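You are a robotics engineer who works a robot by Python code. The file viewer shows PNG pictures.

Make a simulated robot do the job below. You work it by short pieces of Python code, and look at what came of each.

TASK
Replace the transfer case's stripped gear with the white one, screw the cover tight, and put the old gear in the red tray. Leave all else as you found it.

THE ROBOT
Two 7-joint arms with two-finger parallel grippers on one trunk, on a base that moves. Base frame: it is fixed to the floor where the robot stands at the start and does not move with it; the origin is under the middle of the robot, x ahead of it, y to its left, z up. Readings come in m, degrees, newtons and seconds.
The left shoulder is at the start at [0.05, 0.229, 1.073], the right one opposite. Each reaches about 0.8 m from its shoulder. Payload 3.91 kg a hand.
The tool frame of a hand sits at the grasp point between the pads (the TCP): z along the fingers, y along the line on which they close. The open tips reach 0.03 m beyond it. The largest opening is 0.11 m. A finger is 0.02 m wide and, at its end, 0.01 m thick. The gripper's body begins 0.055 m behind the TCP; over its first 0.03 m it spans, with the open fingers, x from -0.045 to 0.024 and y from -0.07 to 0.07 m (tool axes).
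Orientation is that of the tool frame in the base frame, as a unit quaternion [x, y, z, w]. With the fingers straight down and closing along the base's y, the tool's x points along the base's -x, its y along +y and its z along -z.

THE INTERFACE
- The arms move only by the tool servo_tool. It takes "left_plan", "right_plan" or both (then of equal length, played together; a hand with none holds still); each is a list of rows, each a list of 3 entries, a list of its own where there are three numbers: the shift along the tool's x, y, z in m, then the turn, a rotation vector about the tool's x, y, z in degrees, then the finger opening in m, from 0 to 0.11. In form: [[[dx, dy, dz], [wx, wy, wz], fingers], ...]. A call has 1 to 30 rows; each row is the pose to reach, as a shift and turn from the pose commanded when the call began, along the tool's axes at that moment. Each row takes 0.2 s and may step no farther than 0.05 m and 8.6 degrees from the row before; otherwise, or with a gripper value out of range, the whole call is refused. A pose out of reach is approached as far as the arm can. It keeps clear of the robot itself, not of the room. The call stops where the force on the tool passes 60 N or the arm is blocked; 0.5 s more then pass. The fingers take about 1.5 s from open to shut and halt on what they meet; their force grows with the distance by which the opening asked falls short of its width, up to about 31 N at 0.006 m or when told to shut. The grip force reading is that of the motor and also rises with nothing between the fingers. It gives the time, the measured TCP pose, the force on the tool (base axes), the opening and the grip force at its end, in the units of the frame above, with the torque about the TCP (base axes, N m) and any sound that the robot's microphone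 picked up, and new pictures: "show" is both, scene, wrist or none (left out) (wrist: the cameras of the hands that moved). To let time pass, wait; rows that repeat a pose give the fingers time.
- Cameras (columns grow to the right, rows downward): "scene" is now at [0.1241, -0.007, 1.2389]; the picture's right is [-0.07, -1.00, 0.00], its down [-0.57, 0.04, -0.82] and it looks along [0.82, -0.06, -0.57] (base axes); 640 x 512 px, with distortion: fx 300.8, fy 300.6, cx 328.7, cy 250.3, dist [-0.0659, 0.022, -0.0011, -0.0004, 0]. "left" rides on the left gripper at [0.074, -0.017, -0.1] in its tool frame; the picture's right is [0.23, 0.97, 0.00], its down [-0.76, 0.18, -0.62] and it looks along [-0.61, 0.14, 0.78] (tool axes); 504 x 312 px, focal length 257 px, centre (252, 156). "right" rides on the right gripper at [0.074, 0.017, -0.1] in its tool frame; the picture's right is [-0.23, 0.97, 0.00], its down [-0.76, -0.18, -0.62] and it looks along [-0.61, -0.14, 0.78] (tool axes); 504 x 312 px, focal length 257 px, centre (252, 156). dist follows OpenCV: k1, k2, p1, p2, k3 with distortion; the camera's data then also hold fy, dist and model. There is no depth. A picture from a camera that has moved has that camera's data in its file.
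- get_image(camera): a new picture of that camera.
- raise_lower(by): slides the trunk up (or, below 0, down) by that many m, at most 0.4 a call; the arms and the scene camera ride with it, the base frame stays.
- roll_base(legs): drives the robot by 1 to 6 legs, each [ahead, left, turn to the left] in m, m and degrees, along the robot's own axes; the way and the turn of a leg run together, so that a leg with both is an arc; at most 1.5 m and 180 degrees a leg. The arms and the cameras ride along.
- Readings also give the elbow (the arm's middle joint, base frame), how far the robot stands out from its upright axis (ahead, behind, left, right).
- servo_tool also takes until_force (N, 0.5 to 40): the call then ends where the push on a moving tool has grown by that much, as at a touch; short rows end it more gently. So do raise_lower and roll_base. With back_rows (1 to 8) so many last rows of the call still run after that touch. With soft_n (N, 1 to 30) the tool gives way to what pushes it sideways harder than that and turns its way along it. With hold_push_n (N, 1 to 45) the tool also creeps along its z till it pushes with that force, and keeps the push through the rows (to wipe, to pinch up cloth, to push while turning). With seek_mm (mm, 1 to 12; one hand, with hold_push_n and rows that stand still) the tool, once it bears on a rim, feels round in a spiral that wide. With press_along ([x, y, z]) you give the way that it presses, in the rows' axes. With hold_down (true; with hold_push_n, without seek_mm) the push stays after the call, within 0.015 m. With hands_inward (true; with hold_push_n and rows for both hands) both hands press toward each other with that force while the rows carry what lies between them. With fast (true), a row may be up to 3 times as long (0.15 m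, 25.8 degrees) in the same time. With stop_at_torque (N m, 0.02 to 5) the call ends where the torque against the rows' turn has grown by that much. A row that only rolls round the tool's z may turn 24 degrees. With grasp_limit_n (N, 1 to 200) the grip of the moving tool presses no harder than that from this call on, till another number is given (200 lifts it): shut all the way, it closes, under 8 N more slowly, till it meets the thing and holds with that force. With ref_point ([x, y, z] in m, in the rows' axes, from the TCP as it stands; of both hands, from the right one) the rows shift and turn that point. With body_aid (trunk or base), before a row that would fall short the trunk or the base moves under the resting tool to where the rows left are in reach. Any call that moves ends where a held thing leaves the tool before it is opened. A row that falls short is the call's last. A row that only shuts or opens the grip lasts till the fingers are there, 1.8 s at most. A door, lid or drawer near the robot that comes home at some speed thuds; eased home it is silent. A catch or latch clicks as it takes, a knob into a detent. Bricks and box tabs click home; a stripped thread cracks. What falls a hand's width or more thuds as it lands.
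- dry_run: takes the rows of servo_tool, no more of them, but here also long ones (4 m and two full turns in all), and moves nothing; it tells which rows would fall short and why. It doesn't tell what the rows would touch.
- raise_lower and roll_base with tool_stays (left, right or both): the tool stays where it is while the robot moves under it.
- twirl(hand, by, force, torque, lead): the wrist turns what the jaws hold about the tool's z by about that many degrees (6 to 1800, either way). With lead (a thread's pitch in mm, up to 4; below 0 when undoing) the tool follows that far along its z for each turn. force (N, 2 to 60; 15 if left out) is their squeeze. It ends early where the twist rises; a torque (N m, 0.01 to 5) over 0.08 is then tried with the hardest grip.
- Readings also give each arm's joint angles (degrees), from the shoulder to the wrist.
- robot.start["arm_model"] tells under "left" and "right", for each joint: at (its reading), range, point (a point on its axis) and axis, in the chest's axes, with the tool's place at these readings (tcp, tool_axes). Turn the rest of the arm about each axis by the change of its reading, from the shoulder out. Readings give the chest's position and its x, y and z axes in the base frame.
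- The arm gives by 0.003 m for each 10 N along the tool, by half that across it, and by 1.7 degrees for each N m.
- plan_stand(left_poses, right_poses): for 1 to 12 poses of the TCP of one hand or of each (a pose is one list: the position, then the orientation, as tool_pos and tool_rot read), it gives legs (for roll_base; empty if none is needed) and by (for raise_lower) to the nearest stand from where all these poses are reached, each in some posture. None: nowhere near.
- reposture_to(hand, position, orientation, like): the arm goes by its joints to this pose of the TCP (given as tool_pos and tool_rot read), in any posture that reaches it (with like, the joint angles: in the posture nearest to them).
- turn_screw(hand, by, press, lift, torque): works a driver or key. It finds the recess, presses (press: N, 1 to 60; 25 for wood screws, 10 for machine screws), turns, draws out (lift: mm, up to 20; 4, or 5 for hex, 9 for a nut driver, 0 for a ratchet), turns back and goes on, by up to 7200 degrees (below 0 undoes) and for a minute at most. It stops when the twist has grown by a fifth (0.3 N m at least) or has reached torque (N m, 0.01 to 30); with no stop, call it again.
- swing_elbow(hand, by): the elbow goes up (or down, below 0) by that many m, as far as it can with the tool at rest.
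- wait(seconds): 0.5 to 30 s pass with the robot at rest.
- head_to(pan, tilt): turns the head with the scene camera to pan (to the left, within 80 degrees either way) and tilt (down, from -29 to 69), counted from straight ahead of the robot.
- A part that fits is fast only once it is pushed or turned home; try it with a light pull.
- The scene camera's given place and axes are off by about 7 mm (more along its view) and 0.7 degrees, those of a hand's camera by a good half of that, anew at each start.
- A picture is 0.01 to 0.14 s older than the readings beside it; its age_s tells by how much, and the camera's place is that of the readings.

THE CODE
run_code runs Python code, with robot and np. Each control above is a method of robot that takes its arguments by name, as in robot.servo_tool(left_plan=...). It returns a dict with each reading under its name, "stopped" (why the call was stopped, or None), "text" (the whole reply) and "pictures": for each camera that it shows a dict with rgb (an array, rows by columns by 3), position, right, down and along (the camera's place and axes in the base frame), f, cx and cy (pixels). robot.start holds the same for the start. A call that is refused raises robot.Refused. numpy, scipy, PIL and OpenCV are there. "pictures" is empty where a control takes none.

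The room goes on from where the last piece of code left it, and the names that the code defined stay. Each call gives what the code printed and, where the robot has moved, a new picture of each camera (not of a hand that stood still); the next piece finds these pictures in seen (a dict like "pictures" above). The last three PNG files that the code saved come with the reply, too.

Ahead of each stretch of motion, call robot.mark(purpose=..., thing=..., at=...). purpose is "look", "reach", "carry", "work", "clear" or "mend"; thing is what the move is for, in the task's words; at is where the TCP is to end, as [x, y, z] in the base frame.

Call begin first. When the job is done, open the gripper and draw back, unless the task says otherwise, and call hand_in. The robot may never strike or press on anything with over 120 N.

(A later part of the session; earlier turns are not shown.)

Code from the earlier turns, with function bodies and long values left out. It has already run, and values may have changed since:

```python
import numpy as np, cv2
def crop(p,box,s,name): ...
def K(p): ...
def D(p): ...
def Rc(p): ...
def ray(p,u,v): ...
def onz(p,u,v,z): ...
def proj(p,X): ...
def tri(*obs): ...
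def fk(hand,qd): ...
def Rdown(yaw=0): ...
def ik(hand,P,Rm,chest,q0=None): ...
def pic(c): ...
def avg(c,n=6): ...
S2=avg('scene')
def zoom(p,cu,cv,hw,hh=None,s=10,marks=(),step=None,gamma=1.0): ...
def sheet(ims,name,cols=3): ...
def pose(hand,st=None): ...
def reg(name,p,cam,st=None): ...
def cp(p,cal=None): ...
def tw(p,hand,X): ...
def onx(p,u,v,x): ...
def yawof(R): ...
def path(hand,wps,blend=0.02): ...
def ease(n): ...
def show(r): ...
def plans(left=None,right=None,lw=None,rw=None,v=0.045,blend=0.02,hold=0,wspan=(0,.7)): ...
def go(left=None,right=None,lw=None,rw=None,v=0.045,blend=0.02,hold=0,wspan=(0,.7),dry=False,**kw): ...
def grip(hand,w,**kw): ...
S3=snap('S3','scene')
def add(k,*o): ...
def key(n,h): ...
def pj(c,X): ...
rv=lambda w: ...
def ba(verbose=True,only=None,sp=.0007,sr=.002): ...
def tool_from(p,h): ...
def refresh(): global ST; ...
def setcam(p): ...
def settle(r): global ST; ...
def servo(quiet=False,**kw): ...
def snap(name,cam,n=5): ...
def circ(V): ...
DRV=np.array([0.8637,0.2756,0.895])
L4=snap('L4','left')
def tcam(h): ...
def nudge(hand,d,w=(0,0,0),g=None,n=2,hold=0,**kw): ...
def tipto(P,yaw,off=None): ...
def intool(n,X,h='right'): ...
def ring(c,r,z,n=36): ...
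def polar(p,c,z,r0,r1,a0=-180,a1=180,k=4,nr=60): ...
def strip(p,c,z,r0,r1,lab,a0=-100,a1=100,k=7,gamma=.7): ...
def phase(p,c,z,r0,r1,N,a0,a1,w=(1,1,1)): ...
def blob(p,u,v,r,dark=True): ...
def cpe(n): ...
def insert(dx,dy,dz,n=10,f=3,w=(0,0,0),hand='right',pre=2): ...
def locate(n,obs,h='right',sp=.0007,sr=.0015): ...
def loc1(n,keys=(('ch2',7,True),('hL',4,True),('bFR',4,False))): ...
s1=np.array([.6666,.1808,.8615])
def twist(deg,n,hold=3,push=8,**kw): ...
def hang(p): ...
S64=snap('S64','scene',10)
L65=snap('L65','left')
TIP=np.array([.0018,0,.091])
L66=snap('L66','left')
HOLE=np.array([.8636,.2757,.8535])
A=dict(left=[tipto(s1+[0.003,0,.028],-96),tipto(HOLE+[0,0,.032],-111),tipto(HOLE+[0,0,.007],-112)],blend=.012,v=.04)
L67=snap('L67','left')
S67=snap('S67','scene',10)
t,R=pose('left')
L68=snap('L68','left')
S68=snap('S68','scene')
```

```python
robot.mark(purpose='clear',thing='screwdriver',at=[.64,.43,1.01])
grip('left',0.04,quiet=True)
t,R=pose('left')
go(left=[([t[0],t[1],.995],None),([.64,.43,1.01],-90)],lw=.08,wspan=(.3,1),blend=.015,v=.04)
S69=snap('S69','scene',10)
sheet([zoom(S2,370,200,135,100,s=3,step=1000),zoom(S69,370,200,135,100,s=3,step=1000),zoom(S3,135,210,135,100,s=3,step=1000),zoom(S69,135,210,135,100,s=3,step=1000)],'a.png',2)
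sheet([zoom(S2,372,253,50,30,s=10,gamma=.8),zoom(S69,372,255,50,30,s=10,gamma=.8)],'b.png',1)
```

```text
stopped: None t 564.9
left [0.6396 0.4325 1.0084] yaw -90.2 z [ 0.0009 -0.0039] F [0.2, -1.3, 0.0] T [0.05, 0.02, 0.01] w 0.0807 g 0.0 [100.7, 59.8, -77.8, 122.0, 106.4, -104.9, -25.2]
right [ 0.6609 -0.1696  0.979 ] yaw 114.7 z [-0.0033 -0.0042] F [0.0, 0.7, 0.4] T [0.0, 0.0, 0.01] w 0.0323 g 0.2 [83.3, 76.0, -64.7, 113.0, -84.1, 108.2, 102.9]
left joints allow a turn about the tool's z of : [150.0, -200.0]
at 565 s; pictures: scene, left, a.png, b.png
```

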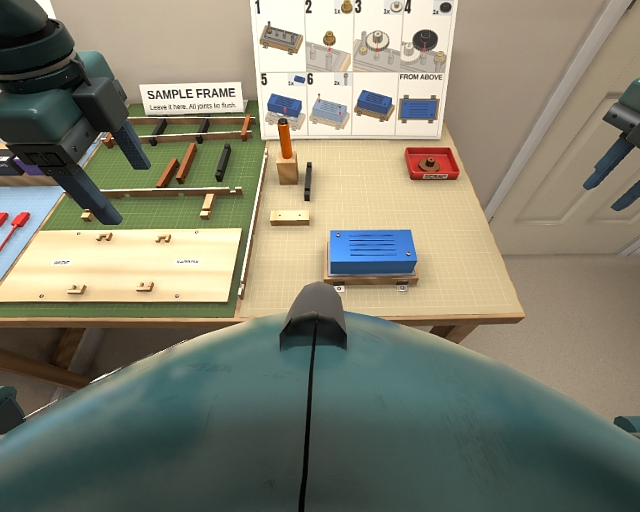

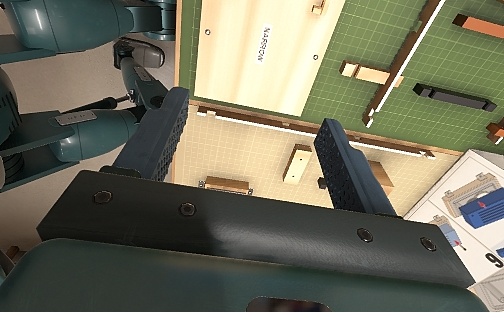

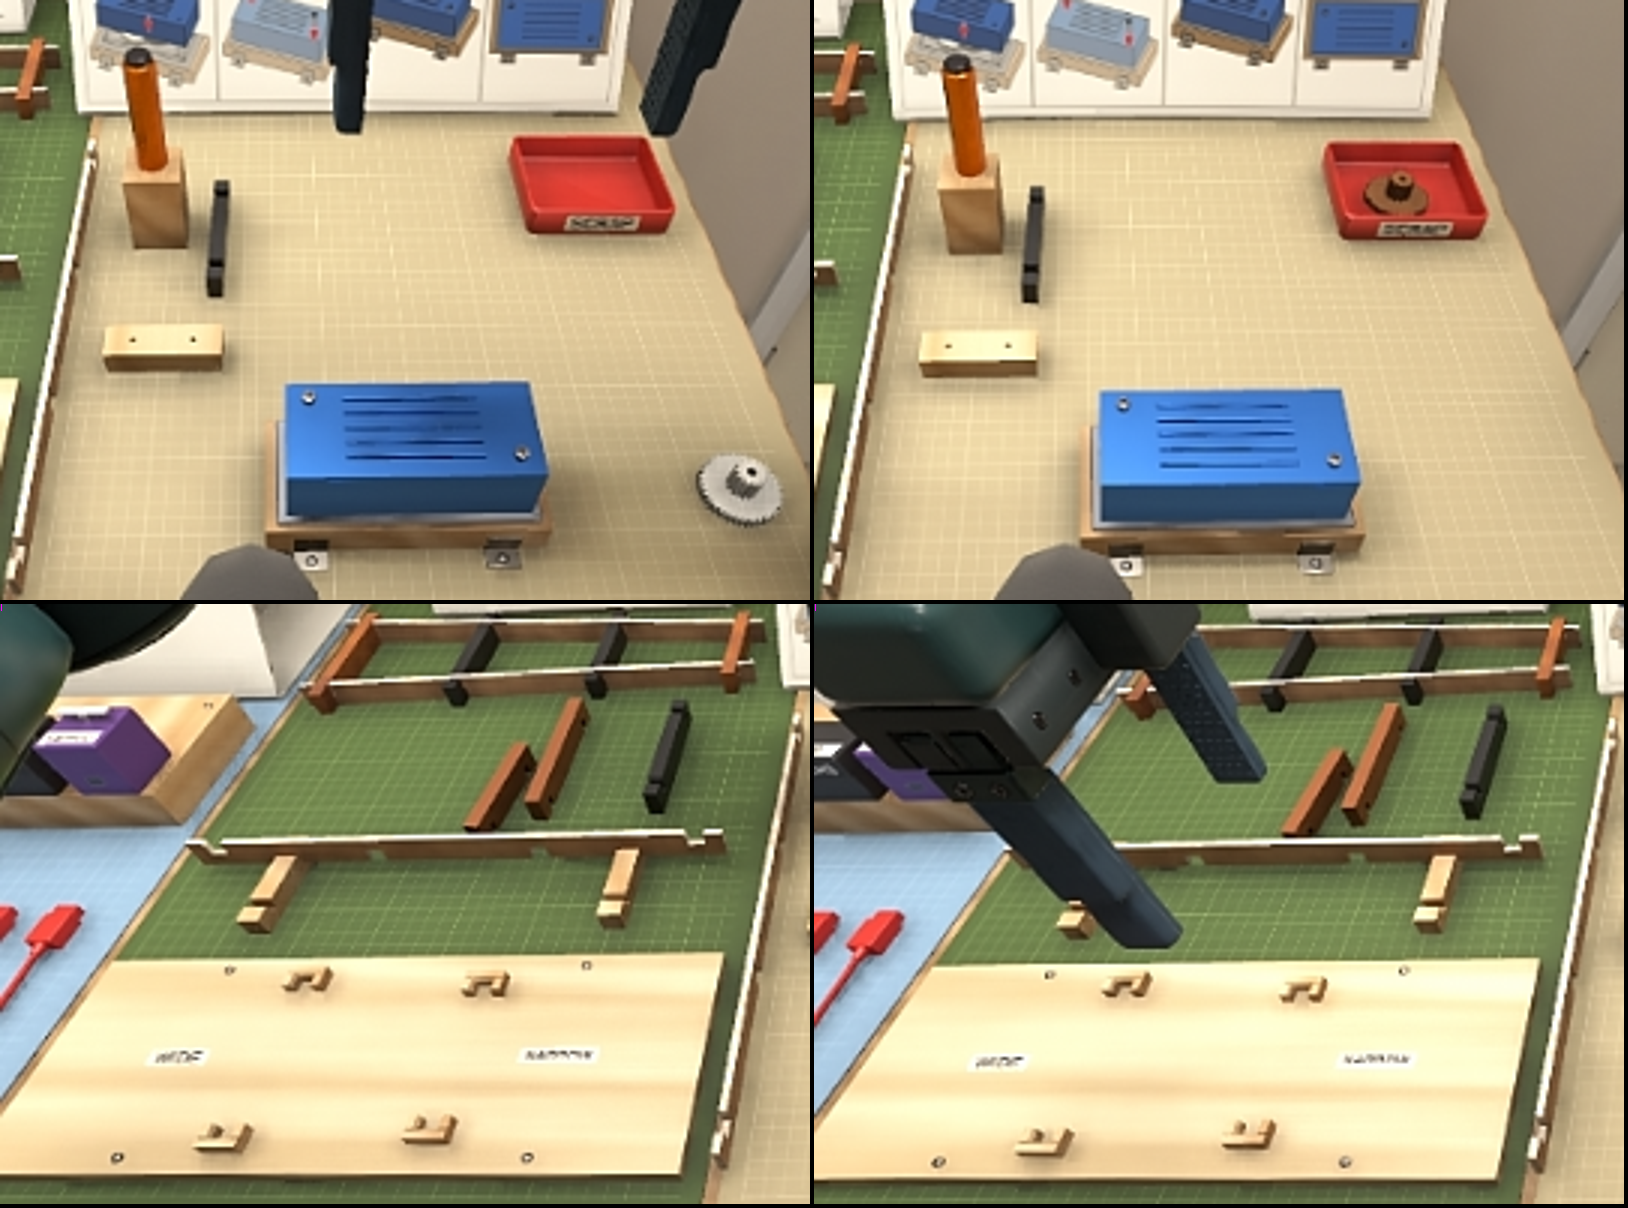

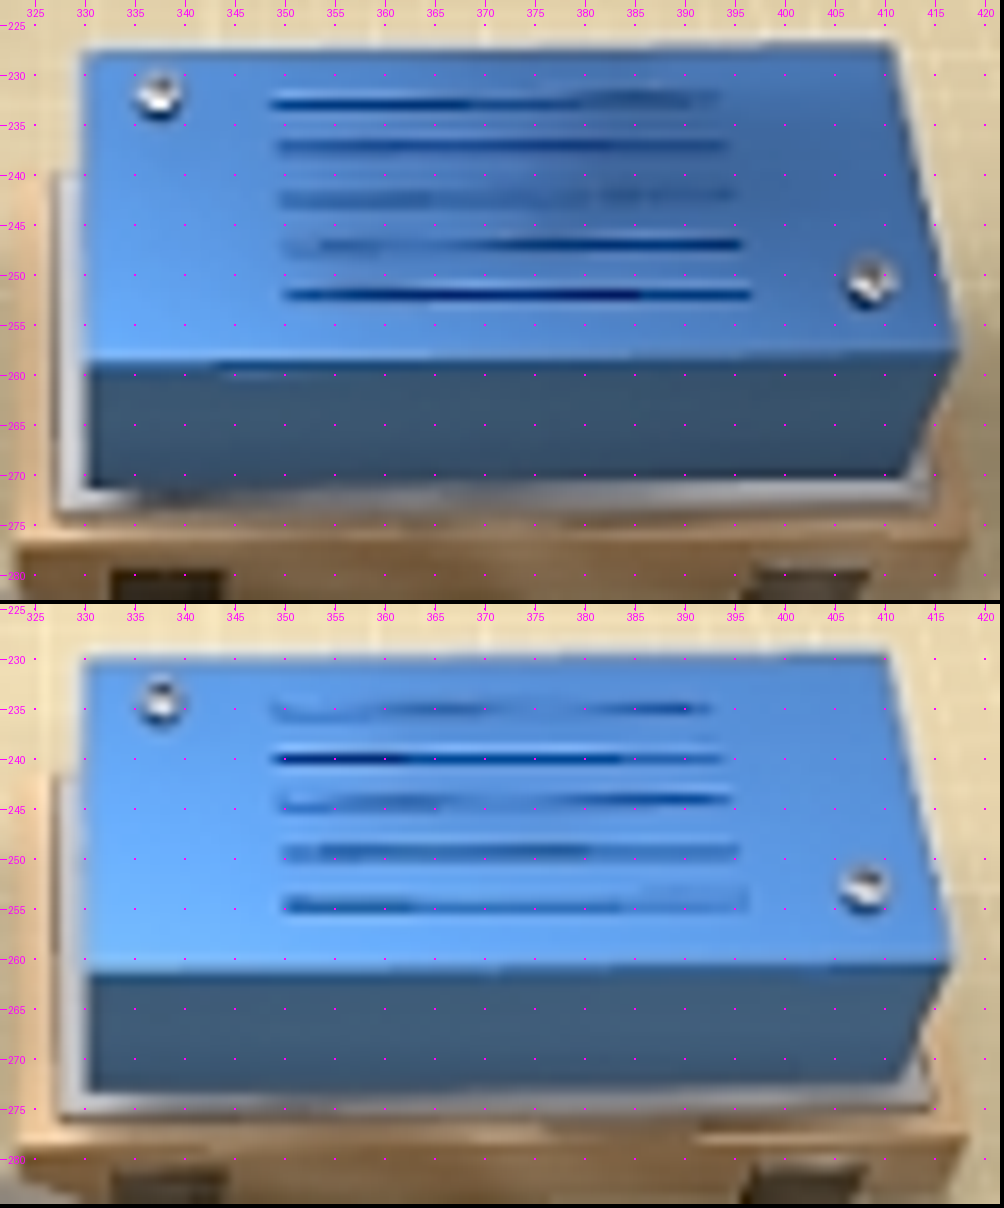

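Request:
hand_in()

```text
Handed in.
```

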